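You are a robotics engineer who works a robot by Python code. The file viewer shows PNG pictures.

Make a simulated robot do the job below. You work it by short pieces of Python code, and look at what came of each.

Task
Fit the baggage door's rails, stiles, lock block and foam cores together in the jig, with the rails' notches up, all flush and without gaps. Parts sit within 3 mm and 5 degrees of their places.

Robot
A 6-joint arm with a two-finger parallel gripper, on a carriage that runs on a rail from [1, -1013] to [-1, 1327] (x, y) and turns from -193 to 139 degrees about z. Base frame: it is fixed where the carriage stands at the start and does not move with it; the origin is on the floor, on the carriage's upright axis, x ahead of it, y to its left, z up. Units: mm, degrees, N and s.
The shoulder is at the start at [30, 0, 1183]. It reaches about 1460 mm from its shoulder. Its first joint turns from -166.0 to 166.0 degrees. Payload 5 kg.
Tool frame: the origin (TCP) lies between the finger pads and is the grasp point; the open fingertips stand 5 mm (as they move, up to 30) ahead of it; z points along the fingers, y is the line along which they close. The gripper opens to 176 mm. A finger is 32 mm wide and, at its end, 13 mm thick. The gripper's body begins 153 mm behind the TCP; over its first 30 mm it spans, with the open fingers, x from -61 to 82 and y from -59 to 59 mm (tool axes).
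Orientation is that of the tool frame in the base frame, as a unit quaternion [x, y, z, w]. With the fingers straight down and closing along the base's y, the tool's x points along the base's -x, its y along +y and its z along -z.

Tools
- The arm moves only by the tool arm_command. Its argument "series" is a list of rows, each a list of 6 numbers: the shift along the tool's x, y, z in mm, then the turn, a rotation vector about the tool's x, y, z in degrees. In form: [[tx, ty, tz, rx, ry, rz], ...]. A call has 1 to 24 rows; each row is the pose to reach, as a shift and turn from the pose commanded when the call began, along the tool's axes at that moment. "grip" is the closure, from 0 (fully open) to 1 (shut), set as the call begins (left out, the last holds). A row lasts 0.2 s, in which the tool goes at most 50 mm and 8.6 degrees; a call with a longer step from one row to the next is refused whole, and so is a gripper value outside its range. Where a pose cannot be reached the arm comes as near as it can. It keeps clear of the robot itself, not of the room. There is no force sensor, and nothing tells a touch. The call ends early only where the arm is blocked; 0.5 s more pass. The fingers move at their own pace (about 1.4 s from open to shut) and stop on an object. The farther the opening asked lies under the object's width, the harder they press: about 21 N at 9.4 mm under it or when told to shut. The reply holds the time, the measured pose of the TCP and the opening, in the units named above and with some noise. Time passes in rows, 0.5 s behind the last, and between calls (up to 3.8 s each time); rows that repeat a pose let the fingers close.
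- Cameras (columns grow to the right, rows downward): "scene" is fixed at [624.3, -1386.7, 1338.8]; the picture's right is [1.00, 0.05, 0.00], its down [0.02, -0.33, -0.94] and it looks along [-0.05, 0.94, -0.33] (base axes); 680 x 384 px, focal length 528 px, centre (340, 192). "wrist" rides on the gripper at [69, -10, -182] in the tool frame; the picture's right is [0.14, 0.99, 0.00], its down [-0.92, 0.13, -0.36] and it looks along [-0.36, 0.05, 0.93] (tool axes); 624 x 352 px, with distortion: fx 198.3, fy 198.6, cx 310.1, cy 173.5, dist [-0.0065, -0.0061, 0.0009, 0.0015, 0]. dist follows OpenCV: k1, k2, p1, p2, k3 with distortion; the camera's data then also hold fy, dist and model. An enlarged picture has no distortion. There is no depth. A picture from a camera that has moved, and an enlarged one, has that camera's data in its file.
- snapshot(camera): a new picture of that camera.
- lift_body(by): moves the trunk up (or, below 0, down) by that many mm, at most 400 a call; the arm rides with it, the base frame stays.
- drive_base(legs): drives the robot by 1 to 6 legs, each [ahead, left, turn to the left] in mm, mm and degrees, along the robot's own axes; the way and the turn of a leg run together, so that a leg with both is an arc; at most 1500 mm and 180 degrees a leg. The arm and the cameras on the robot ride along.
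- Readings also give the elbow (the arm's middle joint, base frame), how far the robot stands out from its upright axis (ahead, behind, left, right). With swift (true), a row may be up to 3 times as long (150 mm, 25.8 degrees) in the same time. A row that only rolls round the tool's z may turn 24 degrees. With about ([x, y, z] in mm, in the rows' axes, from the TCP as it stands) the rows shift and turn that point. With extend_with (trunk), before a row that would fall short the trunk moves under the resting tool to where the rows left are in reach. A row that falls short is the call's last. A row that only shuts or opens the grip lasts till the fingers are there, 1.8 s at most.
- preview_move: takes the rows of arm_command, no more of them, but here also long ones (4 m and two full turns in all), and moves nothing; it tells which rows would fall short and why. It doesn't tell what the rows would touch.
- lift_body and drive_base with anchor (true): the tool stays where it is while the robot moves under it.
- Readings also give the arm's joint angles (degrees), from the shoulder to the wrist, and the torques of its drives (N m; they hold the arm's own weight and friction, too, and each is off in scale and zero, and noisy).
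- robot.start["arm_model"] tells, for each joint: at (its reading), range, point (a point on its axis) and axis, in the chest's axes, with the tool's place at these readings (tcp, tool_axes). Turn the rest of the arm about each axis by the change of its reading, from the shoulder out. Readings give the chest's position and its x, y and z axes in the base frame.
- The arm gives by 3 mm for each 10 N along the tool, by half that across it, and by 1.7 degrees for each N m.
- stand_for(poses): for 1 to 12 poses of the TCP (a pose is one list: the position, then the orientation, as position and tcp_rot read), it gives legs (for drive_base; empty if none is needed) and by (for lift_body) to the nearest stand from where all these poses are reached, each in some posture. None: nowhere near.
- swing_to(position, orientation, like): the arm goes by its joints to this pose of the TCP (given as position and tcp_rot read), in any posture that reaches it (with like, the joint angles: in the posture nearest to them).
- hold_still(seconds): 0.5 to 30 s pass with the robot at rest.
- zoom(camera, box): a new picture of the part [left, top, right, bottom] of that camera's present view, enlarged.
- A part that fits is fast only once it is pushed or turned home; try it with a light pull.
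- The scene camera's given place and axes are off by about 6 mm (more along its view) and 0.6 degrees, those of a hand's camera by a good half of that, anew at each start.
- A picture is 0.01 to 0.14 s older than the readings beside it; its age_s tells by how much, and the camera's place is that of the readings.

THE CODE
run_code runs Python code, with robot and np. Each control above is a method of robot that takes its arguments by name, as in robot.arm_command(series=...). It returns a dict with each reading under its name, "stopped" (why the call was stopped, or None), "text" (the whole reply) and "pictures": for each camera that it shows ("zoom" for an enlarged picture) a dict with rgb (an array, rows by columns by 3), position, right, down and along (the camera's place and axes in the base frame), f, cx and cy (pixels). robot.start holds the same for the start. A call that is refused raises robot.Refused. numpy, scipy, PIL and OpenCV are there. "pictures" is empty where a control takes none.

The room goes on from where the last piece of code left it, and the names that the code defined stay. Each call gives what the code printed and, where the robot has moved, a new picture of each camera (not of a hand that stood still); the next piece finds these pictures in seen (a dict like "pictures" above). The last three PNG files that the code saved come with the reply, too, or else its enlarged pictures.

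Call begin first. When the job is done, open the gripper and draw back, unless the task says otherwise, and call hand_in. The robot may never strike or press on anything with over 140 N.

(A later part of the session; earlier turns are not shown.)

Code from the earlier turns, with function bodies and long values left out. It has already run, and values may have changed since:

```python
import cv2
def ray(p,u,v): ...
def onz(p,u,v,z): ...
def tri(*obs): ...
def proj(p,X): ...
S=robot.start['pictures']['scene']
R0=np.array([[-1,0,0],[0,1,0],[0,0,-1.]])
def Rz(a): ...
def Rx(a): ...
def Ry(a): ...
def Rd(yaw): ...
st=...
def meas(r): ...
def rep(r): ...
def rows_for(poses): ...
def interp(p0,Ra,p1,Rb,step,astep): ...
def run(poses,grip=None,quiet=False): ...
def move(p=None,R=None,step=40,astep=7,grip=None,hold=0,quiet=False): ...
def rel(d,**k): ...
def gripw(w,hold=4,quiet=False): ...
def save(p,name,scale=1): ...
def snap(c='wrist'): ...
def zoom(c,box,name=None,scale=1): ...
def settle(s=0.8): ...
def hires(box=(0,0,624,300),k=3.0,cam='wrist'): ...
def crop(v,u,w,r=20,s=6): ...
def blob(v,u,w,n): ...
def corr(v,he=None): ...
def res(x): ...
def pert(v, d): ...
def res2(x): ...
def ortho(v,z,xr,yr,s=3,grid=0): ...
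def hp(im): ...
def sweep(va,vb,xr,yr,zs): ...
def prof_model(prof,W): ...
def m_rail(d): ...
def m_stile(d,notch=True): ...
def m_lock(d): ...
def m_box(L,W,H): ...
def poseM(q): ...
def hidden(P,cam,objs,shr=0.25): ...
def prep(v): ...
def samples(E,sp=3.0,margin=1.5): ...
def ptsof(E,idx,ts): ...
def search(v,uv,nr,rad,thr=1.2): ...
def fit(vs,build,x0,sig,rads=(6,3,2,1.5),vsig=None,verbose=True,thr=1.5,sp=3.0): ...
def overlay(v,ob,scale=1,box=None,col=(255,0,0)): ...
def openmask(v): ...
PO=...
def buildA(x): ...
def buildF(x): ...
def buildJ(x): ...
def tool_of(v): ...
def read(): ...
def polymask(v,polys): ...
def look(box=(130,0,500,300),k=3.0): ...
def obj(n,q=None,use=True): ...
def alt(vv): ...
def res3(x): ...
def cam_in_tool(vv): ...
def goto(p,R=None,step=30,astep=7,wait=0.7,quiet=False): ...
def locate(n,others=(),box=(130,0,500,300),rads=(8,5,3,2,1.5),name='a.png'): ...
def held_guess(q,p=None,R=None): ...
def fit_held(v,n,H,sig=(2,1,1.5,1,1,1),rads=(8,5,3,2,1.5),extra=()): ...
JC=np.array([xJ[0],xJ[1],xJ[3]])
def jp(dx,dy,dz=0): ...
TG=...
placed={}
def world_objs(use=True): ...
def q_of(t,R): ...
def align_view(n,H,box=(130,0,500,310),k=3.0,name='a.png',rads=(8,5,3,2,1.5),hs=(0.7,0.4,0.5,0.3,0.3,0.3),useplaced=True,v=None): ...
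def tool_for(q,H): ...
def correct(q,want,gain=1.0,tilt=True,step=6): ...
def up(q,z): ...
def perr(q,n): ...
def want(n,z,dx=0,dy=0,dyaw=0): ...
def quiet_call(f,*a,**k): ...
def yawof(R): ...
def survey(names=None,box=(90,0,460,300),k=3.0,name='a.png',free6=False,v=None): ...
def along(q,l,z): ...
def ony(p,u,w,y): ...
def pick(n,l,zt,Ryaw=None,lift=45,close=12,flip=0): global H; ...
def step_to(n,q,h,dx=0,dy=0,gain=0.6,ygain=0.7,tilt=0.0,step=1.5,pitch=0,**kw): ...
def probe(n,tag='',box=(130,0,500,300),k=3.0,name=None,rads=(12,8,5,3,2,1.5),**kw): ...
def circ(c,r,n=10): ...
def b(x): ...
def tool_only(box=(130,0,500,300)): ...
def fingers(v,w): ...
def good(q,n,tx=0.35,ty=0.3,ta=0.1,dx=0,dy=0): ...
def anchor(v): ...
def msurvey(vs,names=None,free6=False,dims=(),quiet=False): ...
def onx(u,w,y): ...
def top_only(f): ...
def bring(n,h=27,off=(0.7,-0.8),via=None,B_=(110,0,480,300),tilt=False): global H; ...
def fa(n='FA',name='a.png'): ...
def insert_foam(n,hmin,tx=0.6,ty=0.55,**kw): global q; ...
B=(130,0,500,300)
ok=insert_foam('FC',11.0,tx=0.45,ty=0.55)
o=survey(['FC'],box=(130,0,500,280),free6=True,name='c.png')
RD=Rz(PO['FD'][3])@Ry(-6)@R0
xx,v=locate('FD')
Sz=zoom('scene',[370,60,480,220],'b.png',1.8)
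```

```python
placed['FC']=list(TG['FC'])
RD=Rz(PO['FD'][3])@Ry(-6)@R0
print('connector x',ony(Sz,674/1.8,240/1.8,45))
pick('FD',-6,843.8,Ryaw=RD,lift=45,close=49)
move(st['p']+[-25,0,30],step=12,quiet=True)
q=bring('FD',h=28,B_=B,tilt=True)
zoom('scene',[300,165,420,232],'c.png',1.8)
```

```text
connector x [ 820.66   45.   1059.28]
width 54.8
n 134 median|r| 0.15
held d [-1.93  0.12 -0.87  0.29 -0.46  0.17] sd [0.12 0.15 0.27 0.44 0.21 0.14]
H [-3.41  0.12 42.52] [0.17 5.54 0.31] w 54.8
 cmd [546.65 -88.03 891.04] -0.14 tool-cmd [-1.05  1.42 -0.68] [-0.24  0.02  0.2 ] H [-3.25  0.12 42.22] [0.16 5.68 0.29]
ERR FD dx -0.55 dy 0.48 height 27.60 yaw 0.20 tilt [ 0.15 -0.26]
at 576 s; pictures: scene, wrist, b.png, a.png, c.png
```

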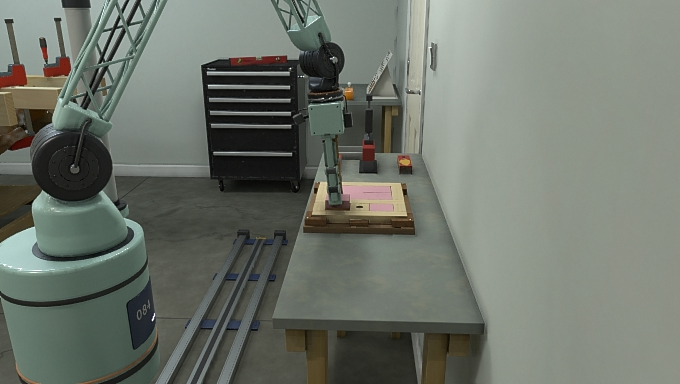

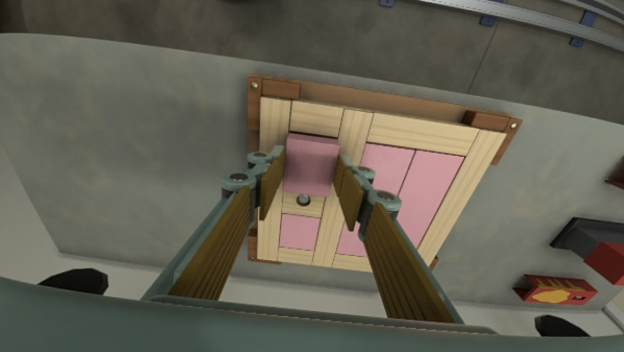

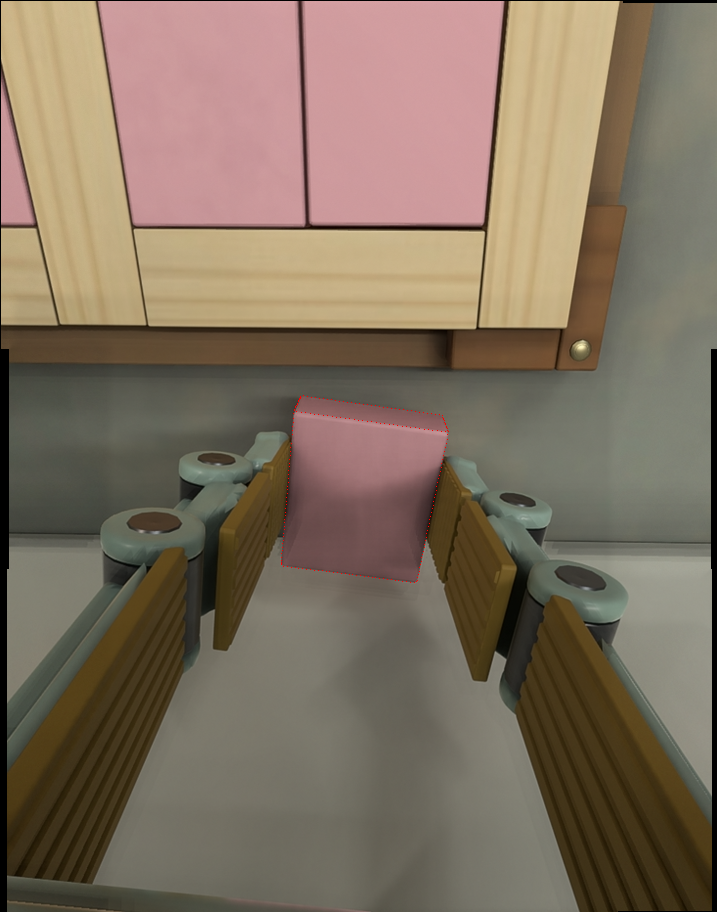

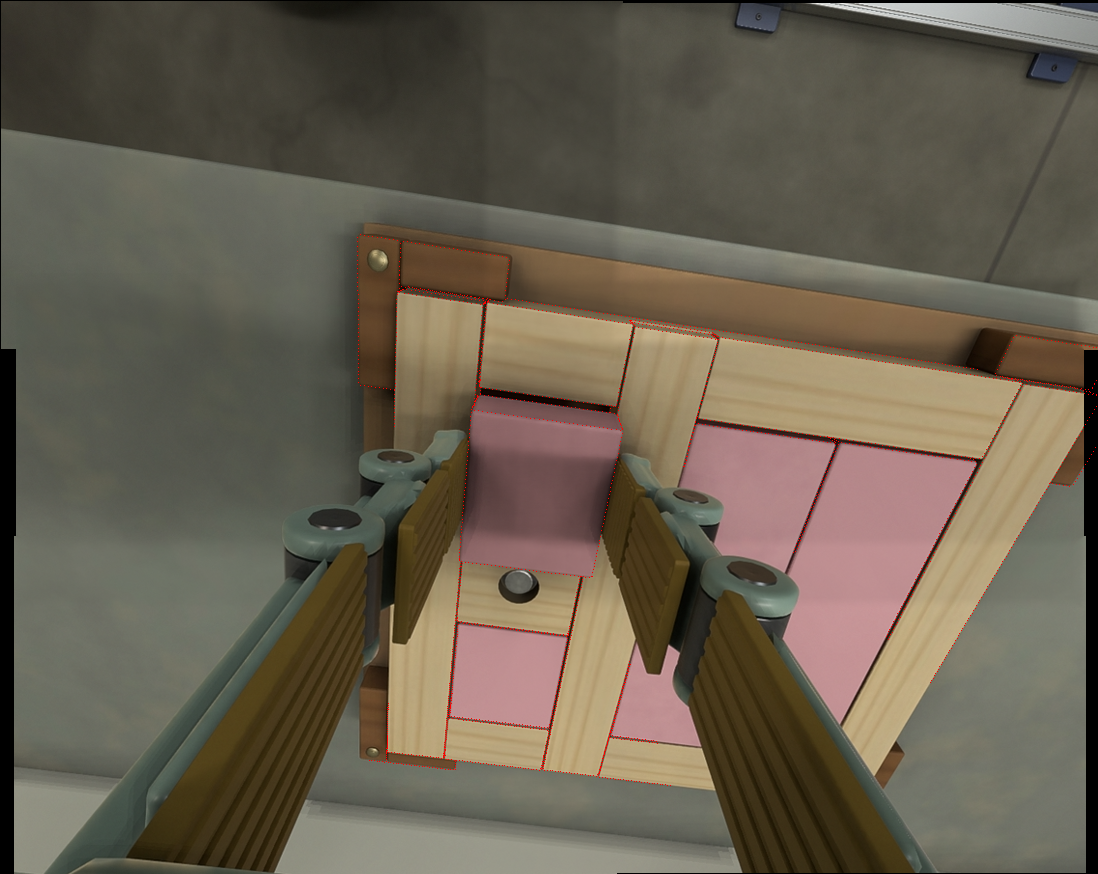

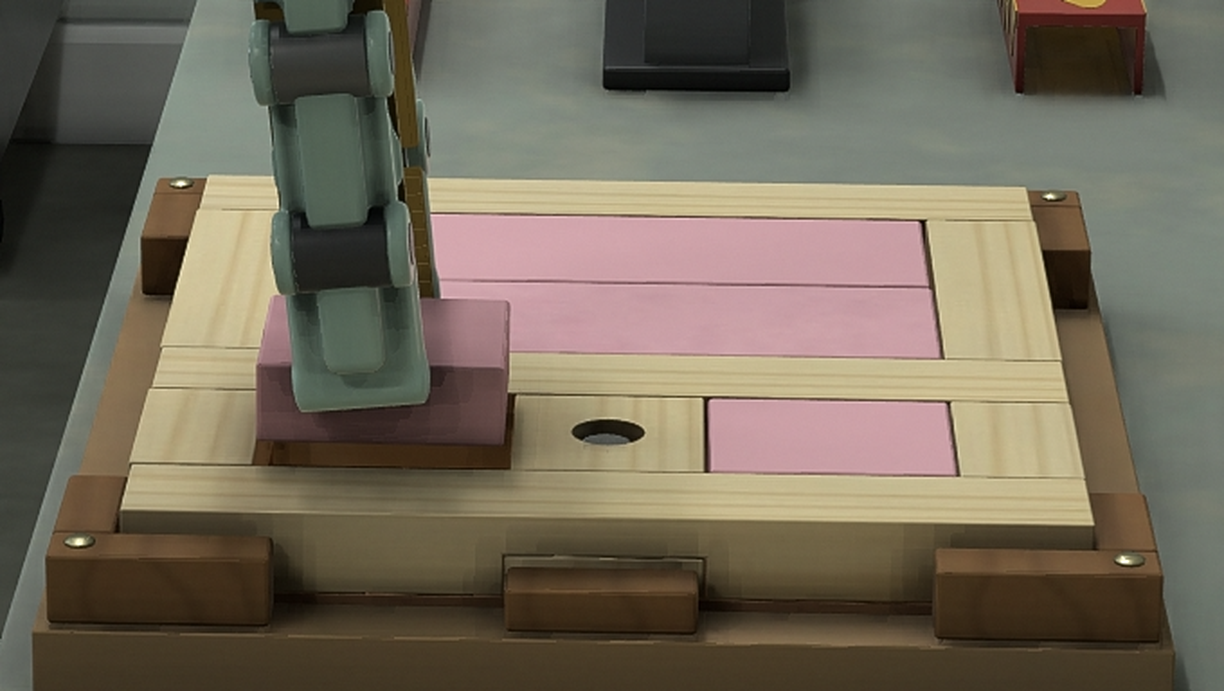

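```python
B=(130,20,500,320)
ok=insert_foam('FD',12.3,tx=0.6,ty=0.55);print(ok);zoom('scene',[300,175,420,242],'b.png',1.8)
```

```text
cmd [547.01 -88.32 887.44] -0.26 tool-cmd [-1.25  0.84 -0.21] [-0.25  0.02  0.32] H [-3.26  0.1  42.3 ] [0.12 5.74 0.28]
ERR FD dx -0.38 dy -0.42 height 24.39 yaw 0.15 tilt [ 0.22 -0.27]
 cmd [547.09 -88.24 881.55] -0.26 tool-cmd [-0.87  0.64 -1.05] [-0.25  0.03  0.32] H [-3.11  0.1  42.16] [0.15 5.93 0.24]
ERR FD dx -0.08 dy -0.54 height 17.79 yaw 0.18 tilt [ 0.41 -0.32]
 cmd [547.11 -88.08 876.06] -0.26 tool-cmd [-1.22  0.62 -0.59] [-0.26  0.03  0.32] H [-3.07  0.09 42.11] [0.16 5.96 0.25]
ERR FD dx -0.46 dy -0.42 height 12.81 yaw 0.19 tilt [ 0.45 -0.32]
[-0.19, -46.94, 0.59, -11.06, 0.08, 0.14, 0.53]
True
at 582 s; pictures: scene, wrist, a.png, b.png
```

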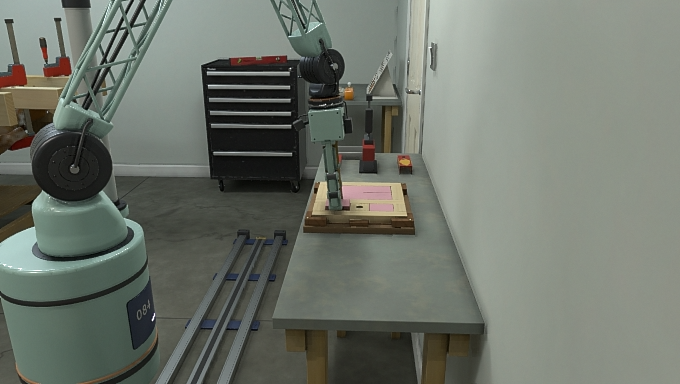

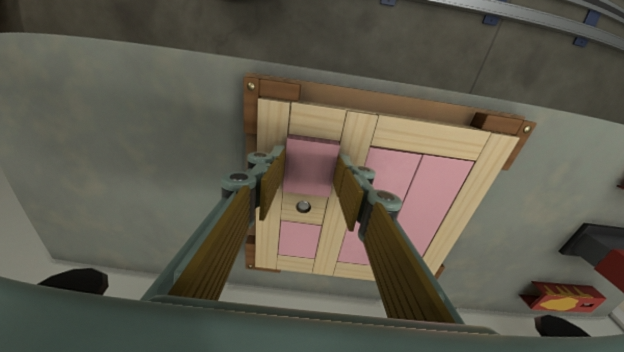

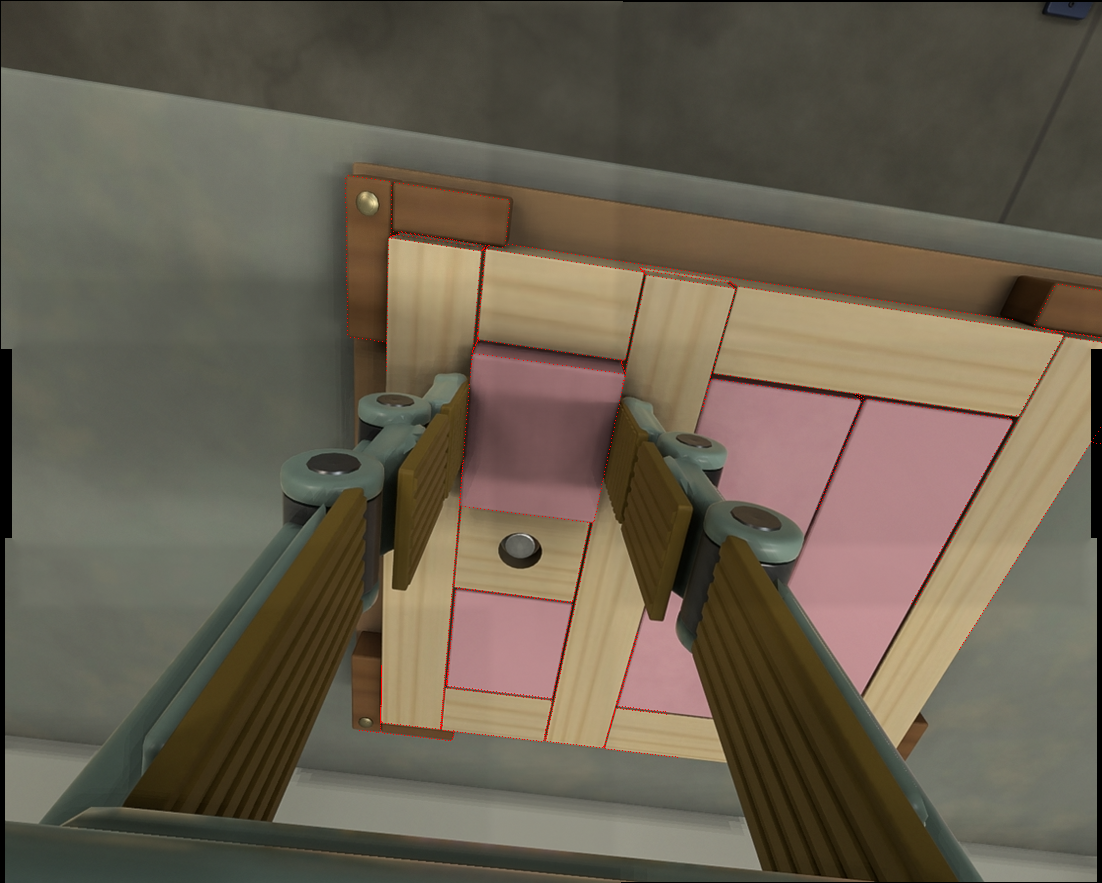

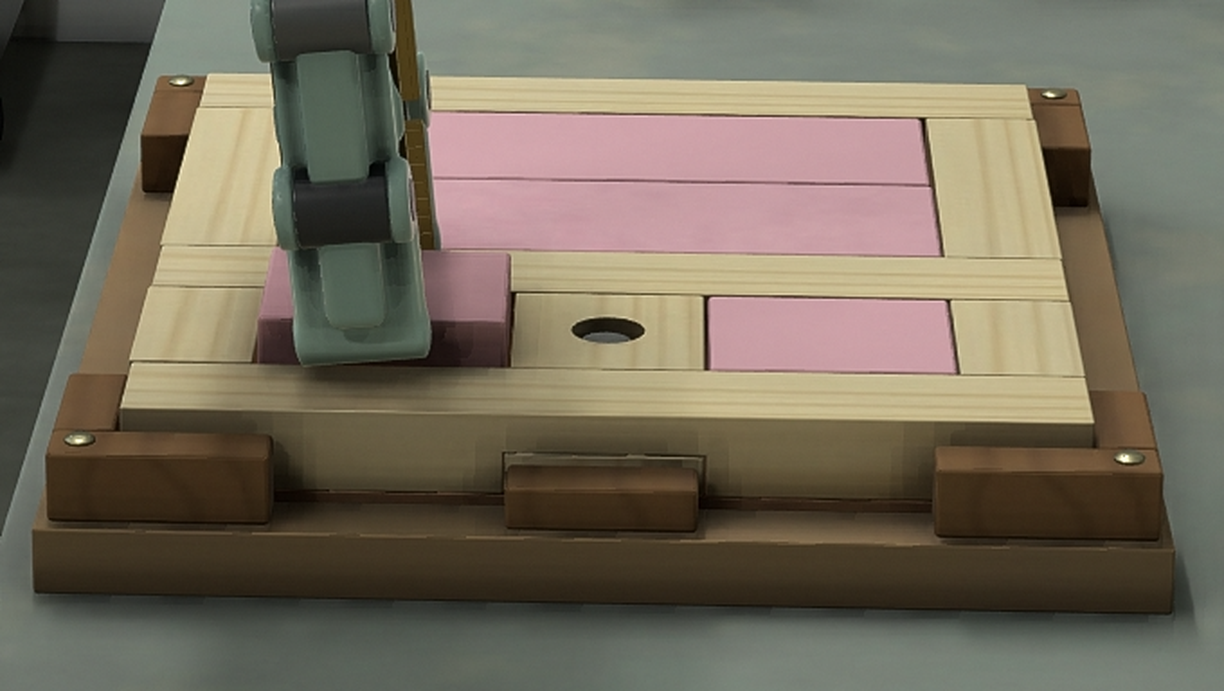

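```python
goto(st['p']+[0.2,0.2,-1.5],step=1,quiet=True)
gripw(61,hold=4,quiet=True);settle(0.5)
goto(st['p']+[0,0,55],step=8,quiet=True)
placed['FD']=list(TG['FD'])
gripw(176,hold=6,quiet=True)
goto([611,-20,935],Rd(85),quiet=True);va=anchor(look((130,0,500,280),k=4))
goto([635,-10,935],Rd(-5),quiet=True);vb=anchor(look((130,0,500,280),k=4))
o,V,ob=msurvey([va,vb])
save(ortho(V[1],842,(465,757),(-172,148),4),'a.png');zoom('scene',[300,175,420,242],'b.png',1.8)
```

```text
n 2900 median|r| 0.18
ERR R1 dx -0.43 dy 0.53 height 0.00 yaw 0.03 tilt [0. 0.]
ERR R2 dx 0.42 dy 0.53 height 0.00 yaw 0.05 tilt [0. 0.]
ERR L dx 0.45 dy 0.28 height 0.00 yaw -0.00 tilt [0. 0.]
ERR S3 dx 0.18 dy 0.33 height 0.00 yaw -0.00 tilt [0. 0.]
ERR S2 dx -0.07 dy 0.31 height 0.00 yaw -0.02 tilt [0. 0.]
ERR S1 dx 0.22 dy 0.29 height 0.00 yaw 0.21 tilt [0. 0.]
ERR FA dx 0.52 dy -0.97 height 0.00 yaw 0.03 tilt [0. 0.]
ERR FB dx -0.24 dy -0.09 height 0.00 yaw 0.12 tilt [0. 0.]
ERR FC dx 0.16 dy -0.11 height 0.00 yaw -0.02 tilt [0. 0.]
ERR FD dx 0.92 dy 0.09 height 0.00 yaw -0.17 tilt [0. 0.]
at 598 s; pictures: scene, wrist, a.png, b.png
```

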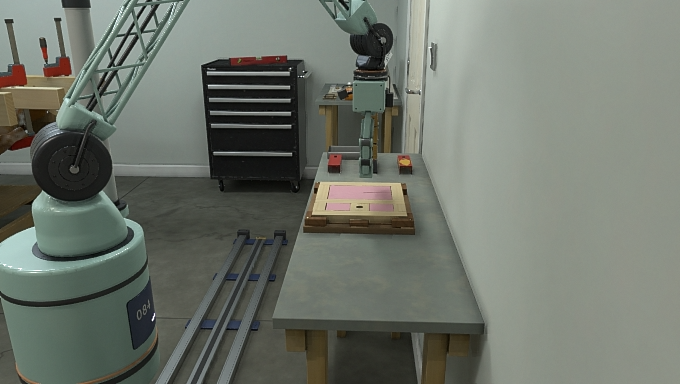

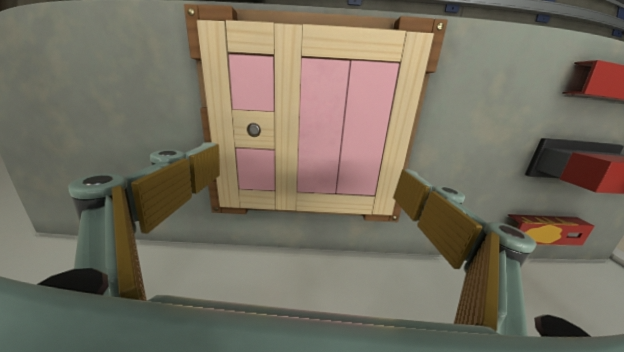

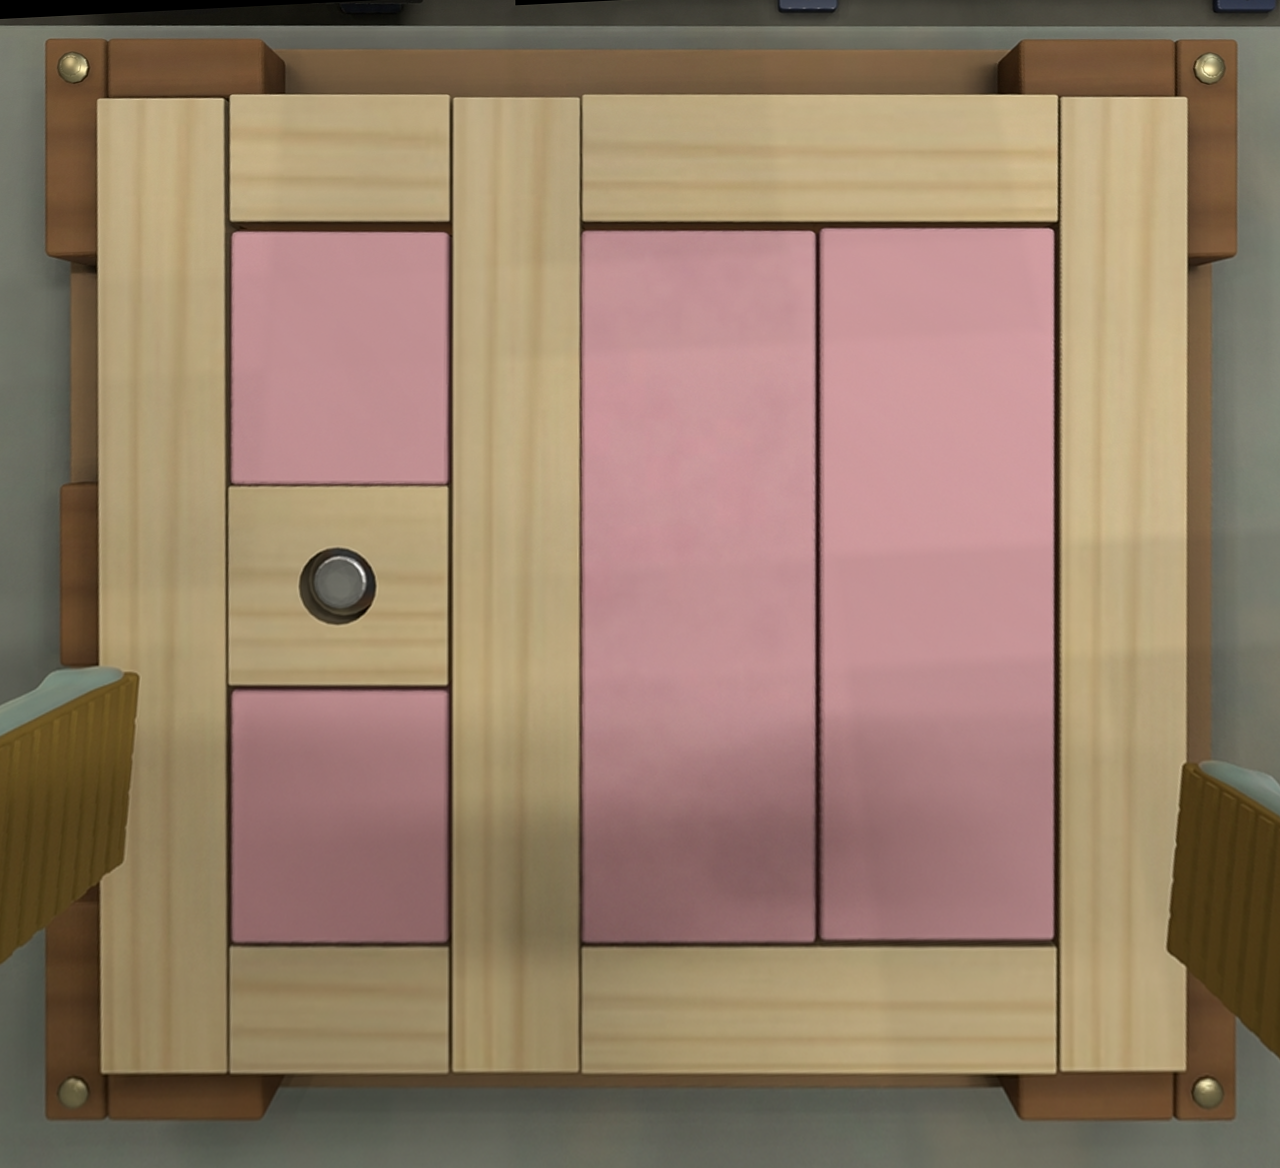

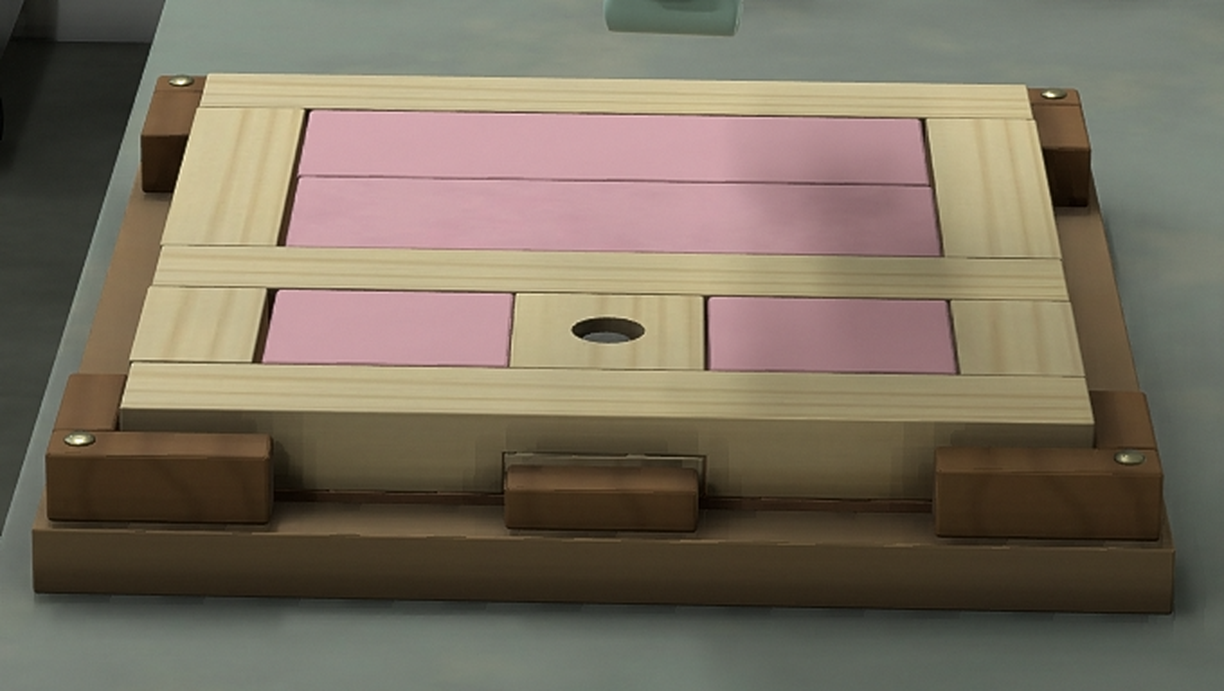

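```python
for m in o: placed[m]=list(o[m][:4])
placed['FA'][1]=2.7
gripw(0.5,hold=8,quiet=True)
goto([470,0,920],Rd(90),step=20,quiet=True)
goto([470,0,856],step=8,quiet=True)
B=(60,0,430,300);tp,tR=tool_only(B)
def r1():
    o=survey(['R1'],box=B,name='a.png');return o['R1']
q=r1();x0=q[0]
goto(st['p']+[474.8-tp[0],0,0],step=1,quiet=True);q=r1();print(st['p'])
```

```text
tool [469.81  -0.87 854.88] yaw 90.02 cmd [470.   0. 856.]
n 1099 median|r| 0.2
ERR R1 dx -0.50 dy 0.49 height 0.00 yaw 0.04 tilt [0. 0.]
n 1060 median|r| 0.21
ERR R1 dx 0.95 dy 0.49 height 0.00 yaw -0.01 tilt [0. 0.]
[474.99   0.   856.  ]
at 610 s; pictures: scene, wrist, a.png
```

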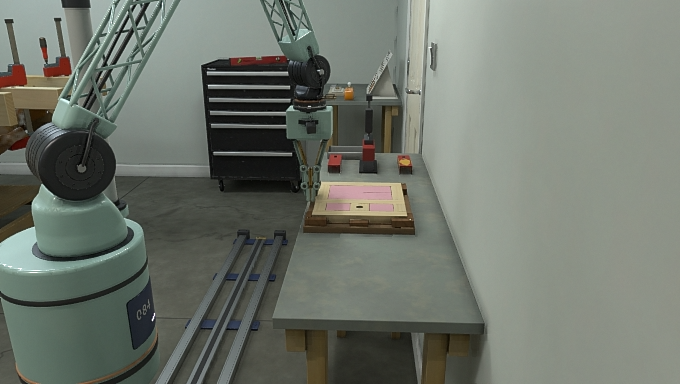

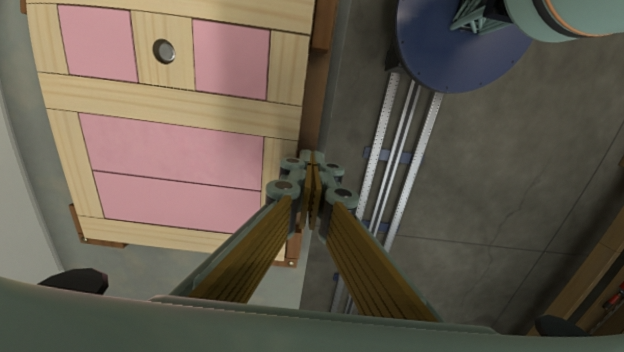

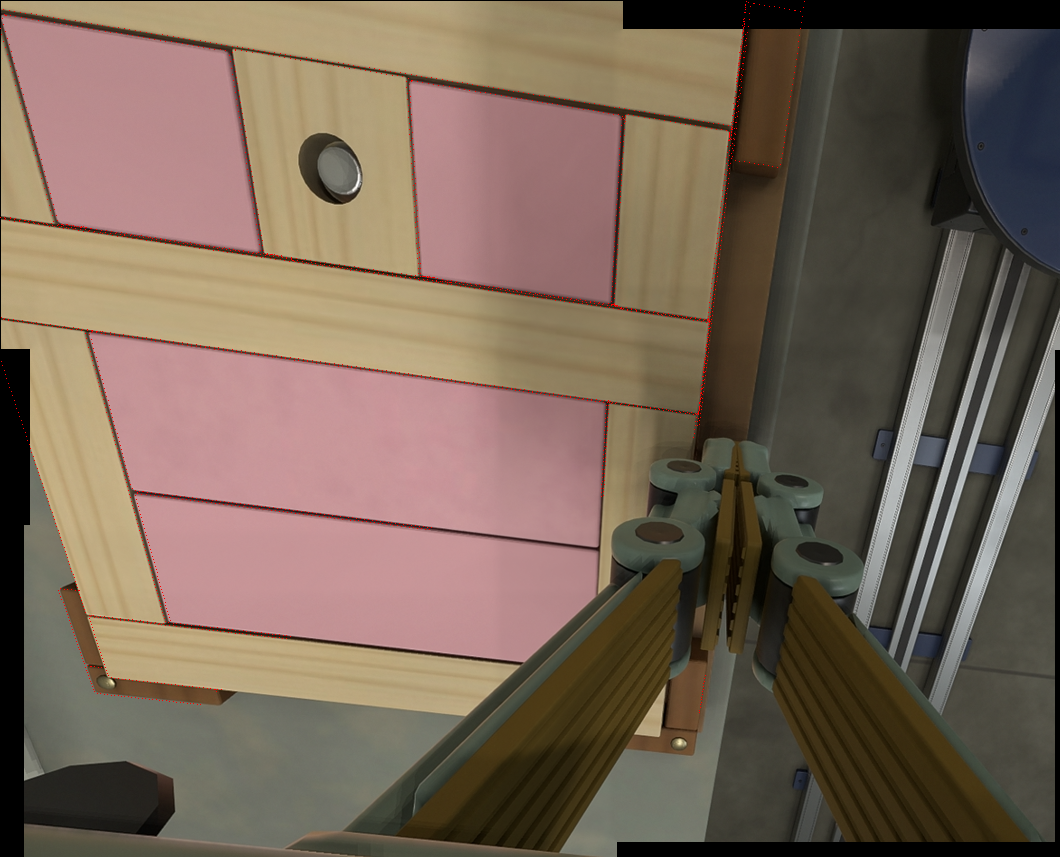

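```python
print(st['last']['joint torques'])
placed['R1']=list(q[:4])
goto(st['p']+[-8,0,0],step=2,quiet=True);move(st['p']+[0,0,75],step=12,quiet=True)
goto([611,-20,945],Rd(85),quiet=True);gripw(176,hold=7,quiet=True);settle(0.5)
va=anchor(look((130,0,500,280),k=4))
goto([635,-10,935],Rd(-5),quiet=True);vb=anchor(look((130,0,500,280),k=4))
goto([611,0,945],Rd(-80),quiet=True);vc=anchor(look((130,0,500,280),k=4))
o,V,ob=msurvey([va,vb,vc])
for m in o: placed[m]=list(o[m][:4])
print();o6,V6,ob6=msurvey([va,vb,vc],free6=True)
save(ortho(V[1],842,(465,757),(-172,148),4),'a.png');zoom('scene',[303,178,416,240],'b.png',2)
```

```text
[0.41, -49.17, 1.04, -12.3, -0.01, -1.03, 0.36]
n 4411 median|r| 0.18
ERR R1 dx 0.97 dy 0.63 height 0.00 yaw -0.03 tilt [0. 0.]
ERR R2 dx 0.58 dy 0.56 height 0.00 yaw 0.03 tilt [0. 0.]
ERR L dx 0.52 dy 0.24 height 0.00 yaw 0.00 tilt [0. 0.]
ERR S3 dx 0.57 dy 0.30 height 0.00 yaw -0.01 tilt [0. 0.]
ERR S2 dx 0.55 dy 0.43 height 0.00 yaw -0.02 tilt [0. 0.]
ERR S1 dx 0.22 dy 0.23 height 0.00 yaw 0.18 tilt [0. 0.]
ERR FA dx 0.60 dy -0.34 height 0.00 yaw 0.07 tilt [0. 0.]
ERR FB dx 0.29 dy -0.05 height 0.00 yaw 0.06 tilt [0. 0.]
ERR FC dx 0.26 dy -0.21 height 0.00 yaw -0.02 tilt [0. 0.]
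ERR FD dx 0.91 dy 0.05 height 0.00 yaw -0.16 tilt [0. 0.]

n 4349 median|r| 0.18
ERR R1 dx 1.68 dy 0.66 height 0.87 yaw 0.03 tilt [ 0.21 -1.47]
ERR R2 dx 0.46 dy 0.63 height 0.30 yaw -0.11 tilt [0.23 0.38]
ERR L dx 0.46 dy 0.26 height 0.48 yaw -0.03 tilt [0.49 0.09]
ERR S3 dx 0.63 dy -0.19 height 0.53 yaw 0.00 tilt [-0.02 -1.9 ]
ERR S2 dx 1.03 dy -0.56 height 1.84 yaw 0.01 tilt [ 0.02 -0.81]
ERR S1 dx 0.32 dy 0.50 height 0.61 yaw 0.19 tilt [-0.02  0.06]
ERR FA dx 0.66 dy -0.35 height 0.91 yaw 0.05 tilt [0.06 1.17]
ERR FB dx 0.39 dy 0.19 height 0.90 yaw 0.08 tilt [0.06 2.57]
ERR FC dx 0.39 dy 0.77 height 2.46 yaw -0.10 tilt [-0.96 -1.18]
ERR FD dx 1.38 dy 0.75 height 2.50 yaw -0.03 tilt [ 0.2  -1.92]
at 626 s; pictures: scene, wrist, a.png, b.png
```

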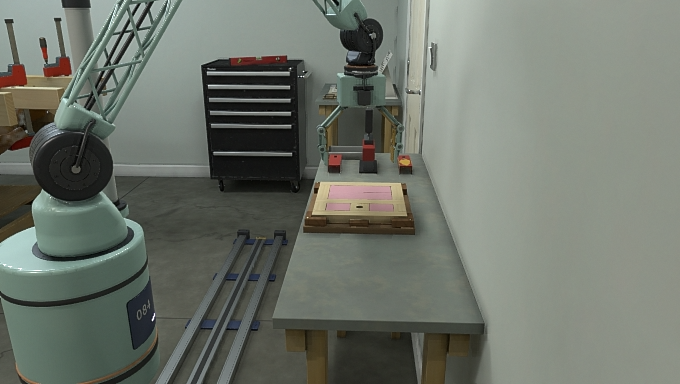

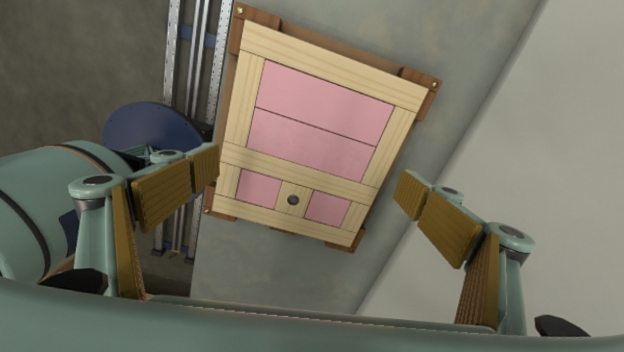

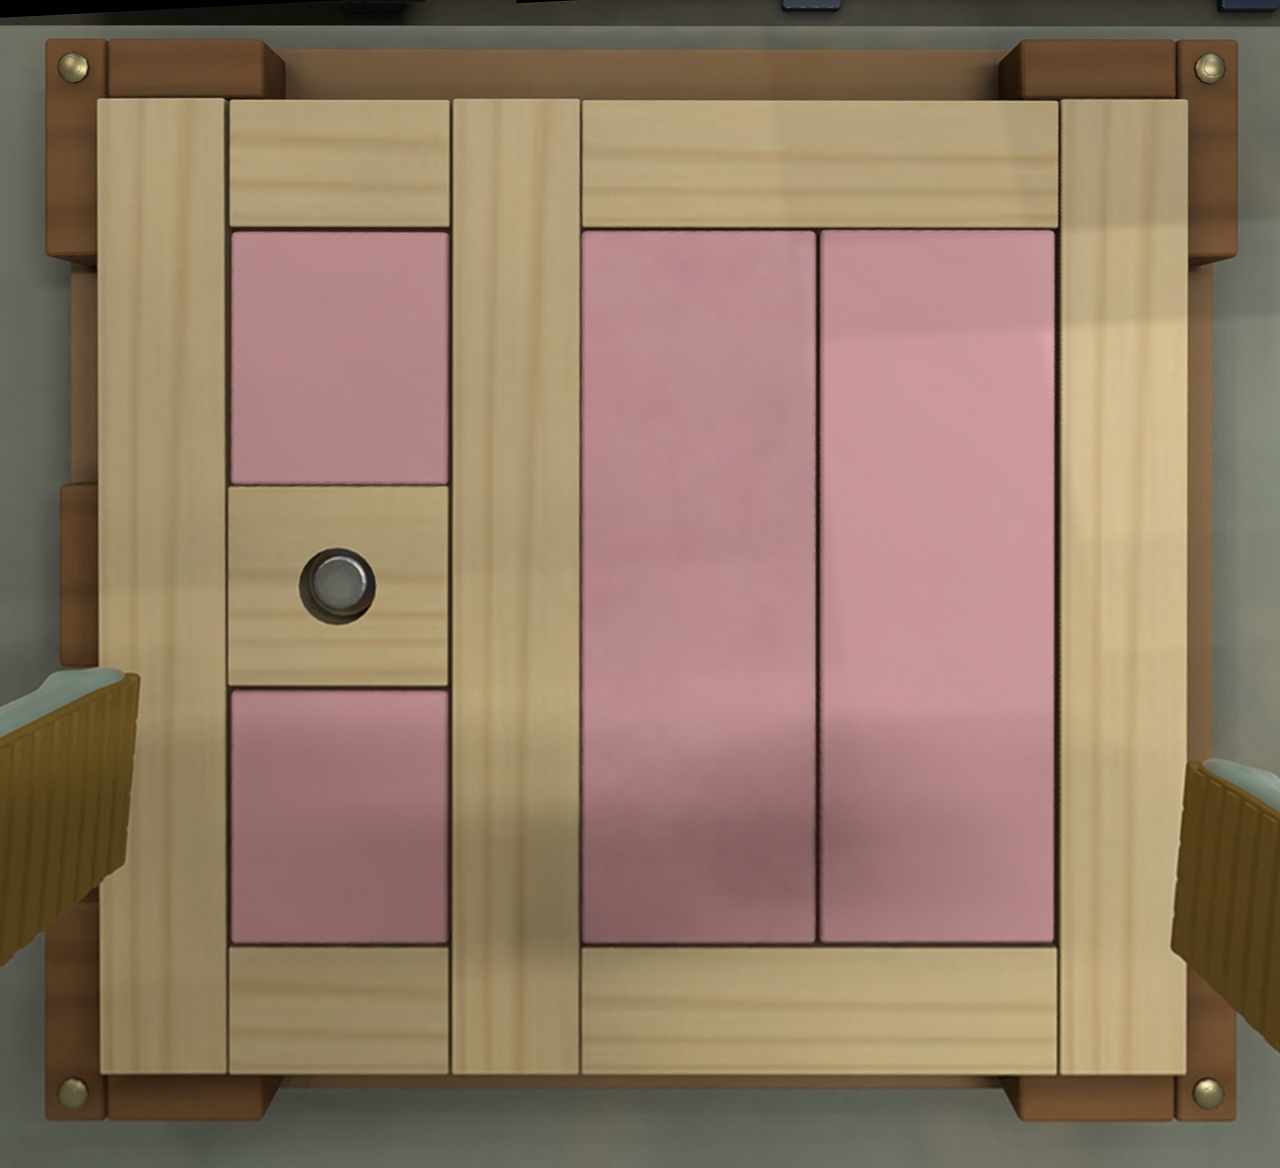

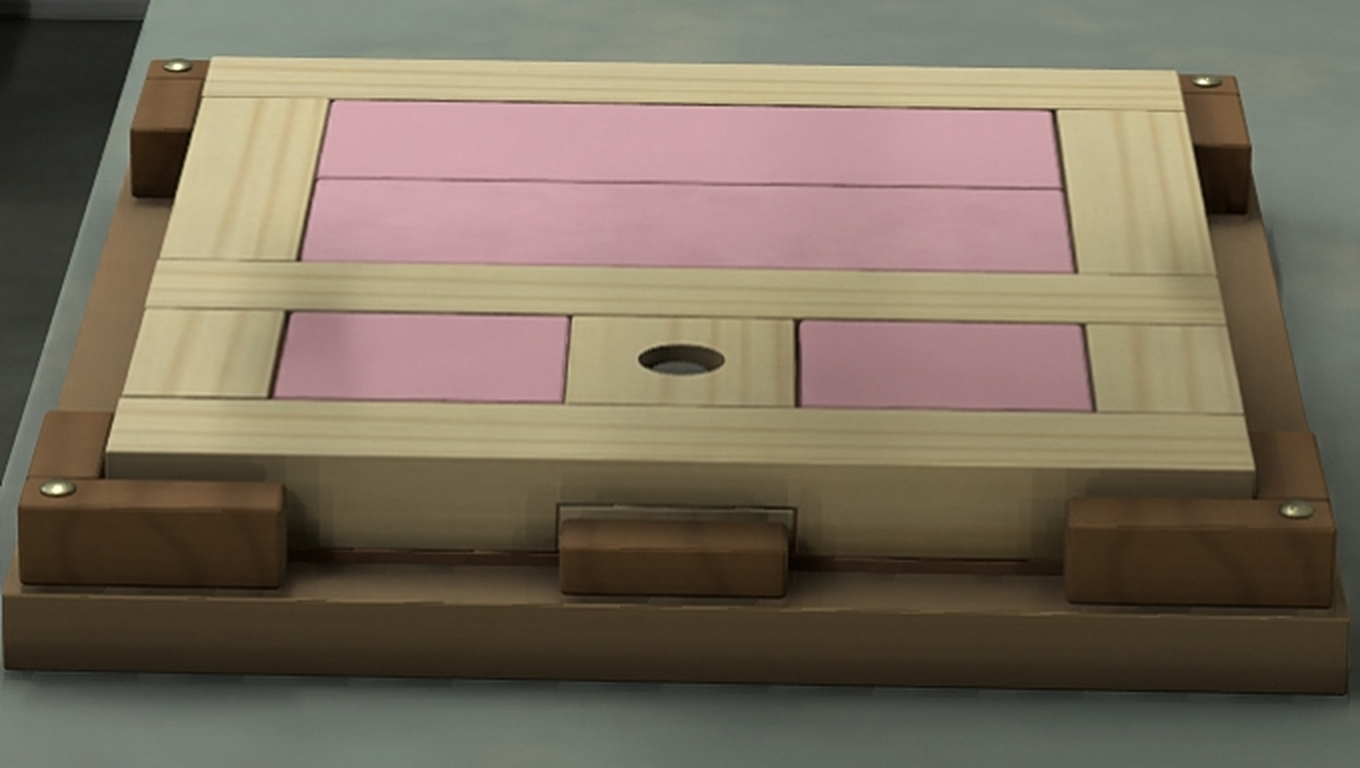

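```python
move([600,-60,1060],Rd(-40),step=25,quiet=True)
goto([520,-420,1090],Rd(0),step=30);settle(2.0)
# core heights from the pink outline alone (plane sweep between opposite views)
def pink(im):
    a=im.astype(np.float32);return np.clip(((a[...,2]/(a[...,1]+1))-0.82)/0.15,0,1)*(a.sum(2)>200)
for n,(lx,ly) in dict(FA=(89,29.4),FB=(89,29.4),FC=(31.7,27.2),FD=(31.7,27.2)).items():
    c=placed[n];xr=(c[0]-lx-5,c[0]+lx+5);yr=(c[1]-ly-5,c[1]+ly+5);zs=np.arange(837,848,0.25)
    e=[np.mean((pink(ortho(V[0],z,xr,yr,4))-pink(ortho(V[2],z,xr,yr,4)))**2) for z in zs];print(n,'top z',zs[int(np.argmin(e))],'frame top',JC[2]+21)
S1_=snap('scene');save(np.hstack([cv2.resize(p['rgb'][85:260,290:470],None,fx=3.6,fy=3.6,interpolation=cv2.INTER_CUBIC) for p in(S,S1_)]),'a.png')
zoom('scene',[303,178,416,240],'b.png',1.6)
```

```text
t 630.2 pos [ 553.6 -258.  1076.7] err [ 33.6 162.  -13.3] rerr [-0.12, -0.12, -17.83] w 176.2 stop None
FA top z 841.5 frame top 842.05
FB top z 841.75 frame top 842.05
FC top z 841.75 frame top 842.05
FD top z 841.5 frame top 842.05
at 632 s; pictures: scene, wrist, a.png, b.png
```

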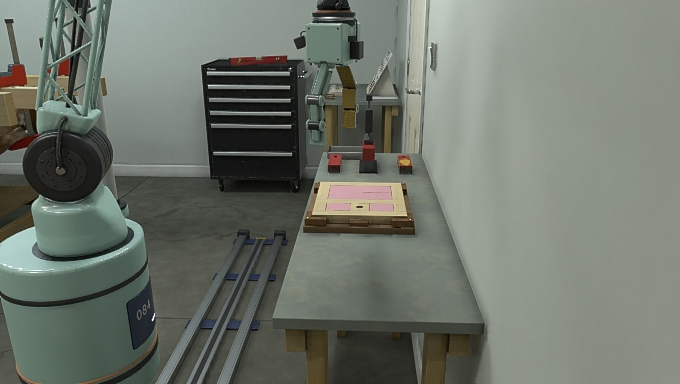

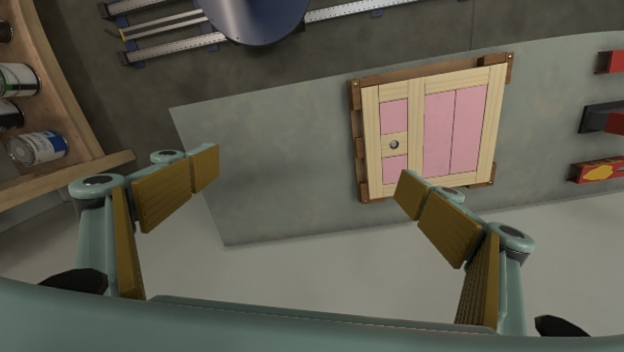

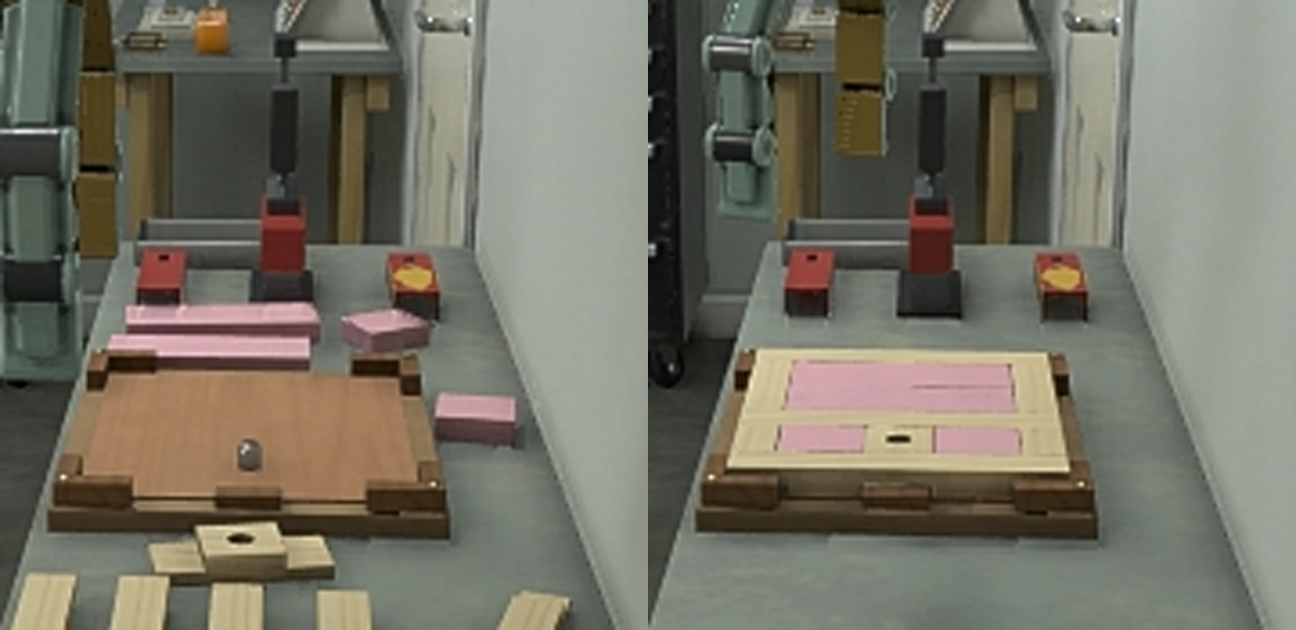

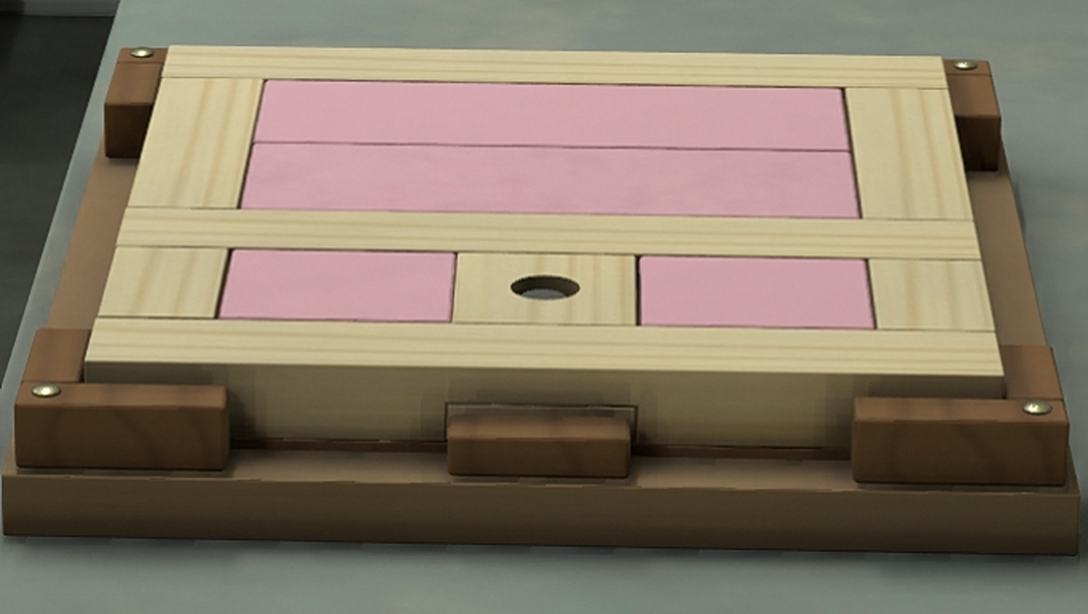

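```python
print(st['last']['text'])
st['p'],st['R']=meas(st['last'])
print(robot.preview_move(series=rows_for(interp(st['p'],st['R'],np.array([520,-420,1090.]),Rd(0),30,7)))['text'])
```

```text
time: 632.2
position: [553.6, -258.0, 1076.7]
tcp_rot: [0.155, 0.988, -0.001, 0.001]
grip_width: 176.2
joint angles: [-15.3, 10.1, 0.0, 120.8, -0.2, 49.0, 33.5]
joint torques: [-0.41, -35.01, 1.49, -15.95, 0.17, 0.35, 0.5]
elbow: [182.3, -358.8, 1683.5]
trunk travel left (down, up): [-20.0, 330.0]
robot x, y, heading: [2.6, -404.0, 0.3]
stands out: [620.0, 247.0, 1960.0, 840.0]
chest position: [0.7, -403.0, 1053.6]
chest axes: [[1.0, 0.0039, 0.0], [-0.0039, 1.0, 0.0], [0.0, 0.0, 1.0]]
would fall short: row 1, 2, 3, 4, 5, 6 (row 1: the arm would meet the robot's body; short by 27.0 mm and 3.0 degrees; the last pose is in reach with the trunk moved by 50.0 mm; with extend_with the robot looks for a place from which the rows are in reach)
at 632 s; pictures: scene, wrist
```

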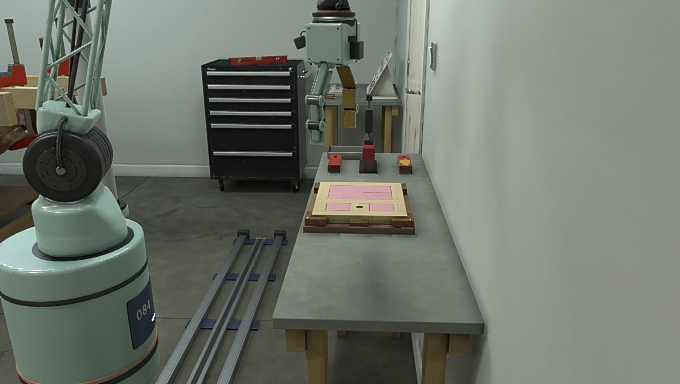

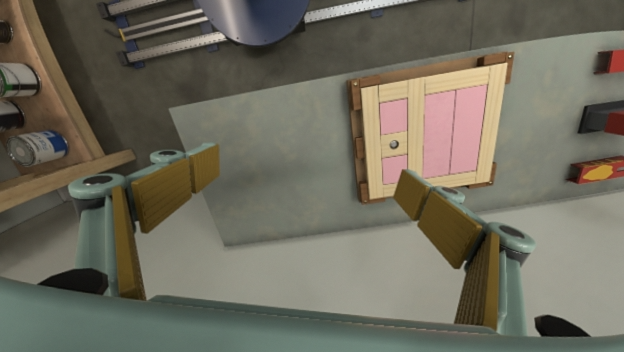

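Request:
hand_in()

```text
Handed in.
```

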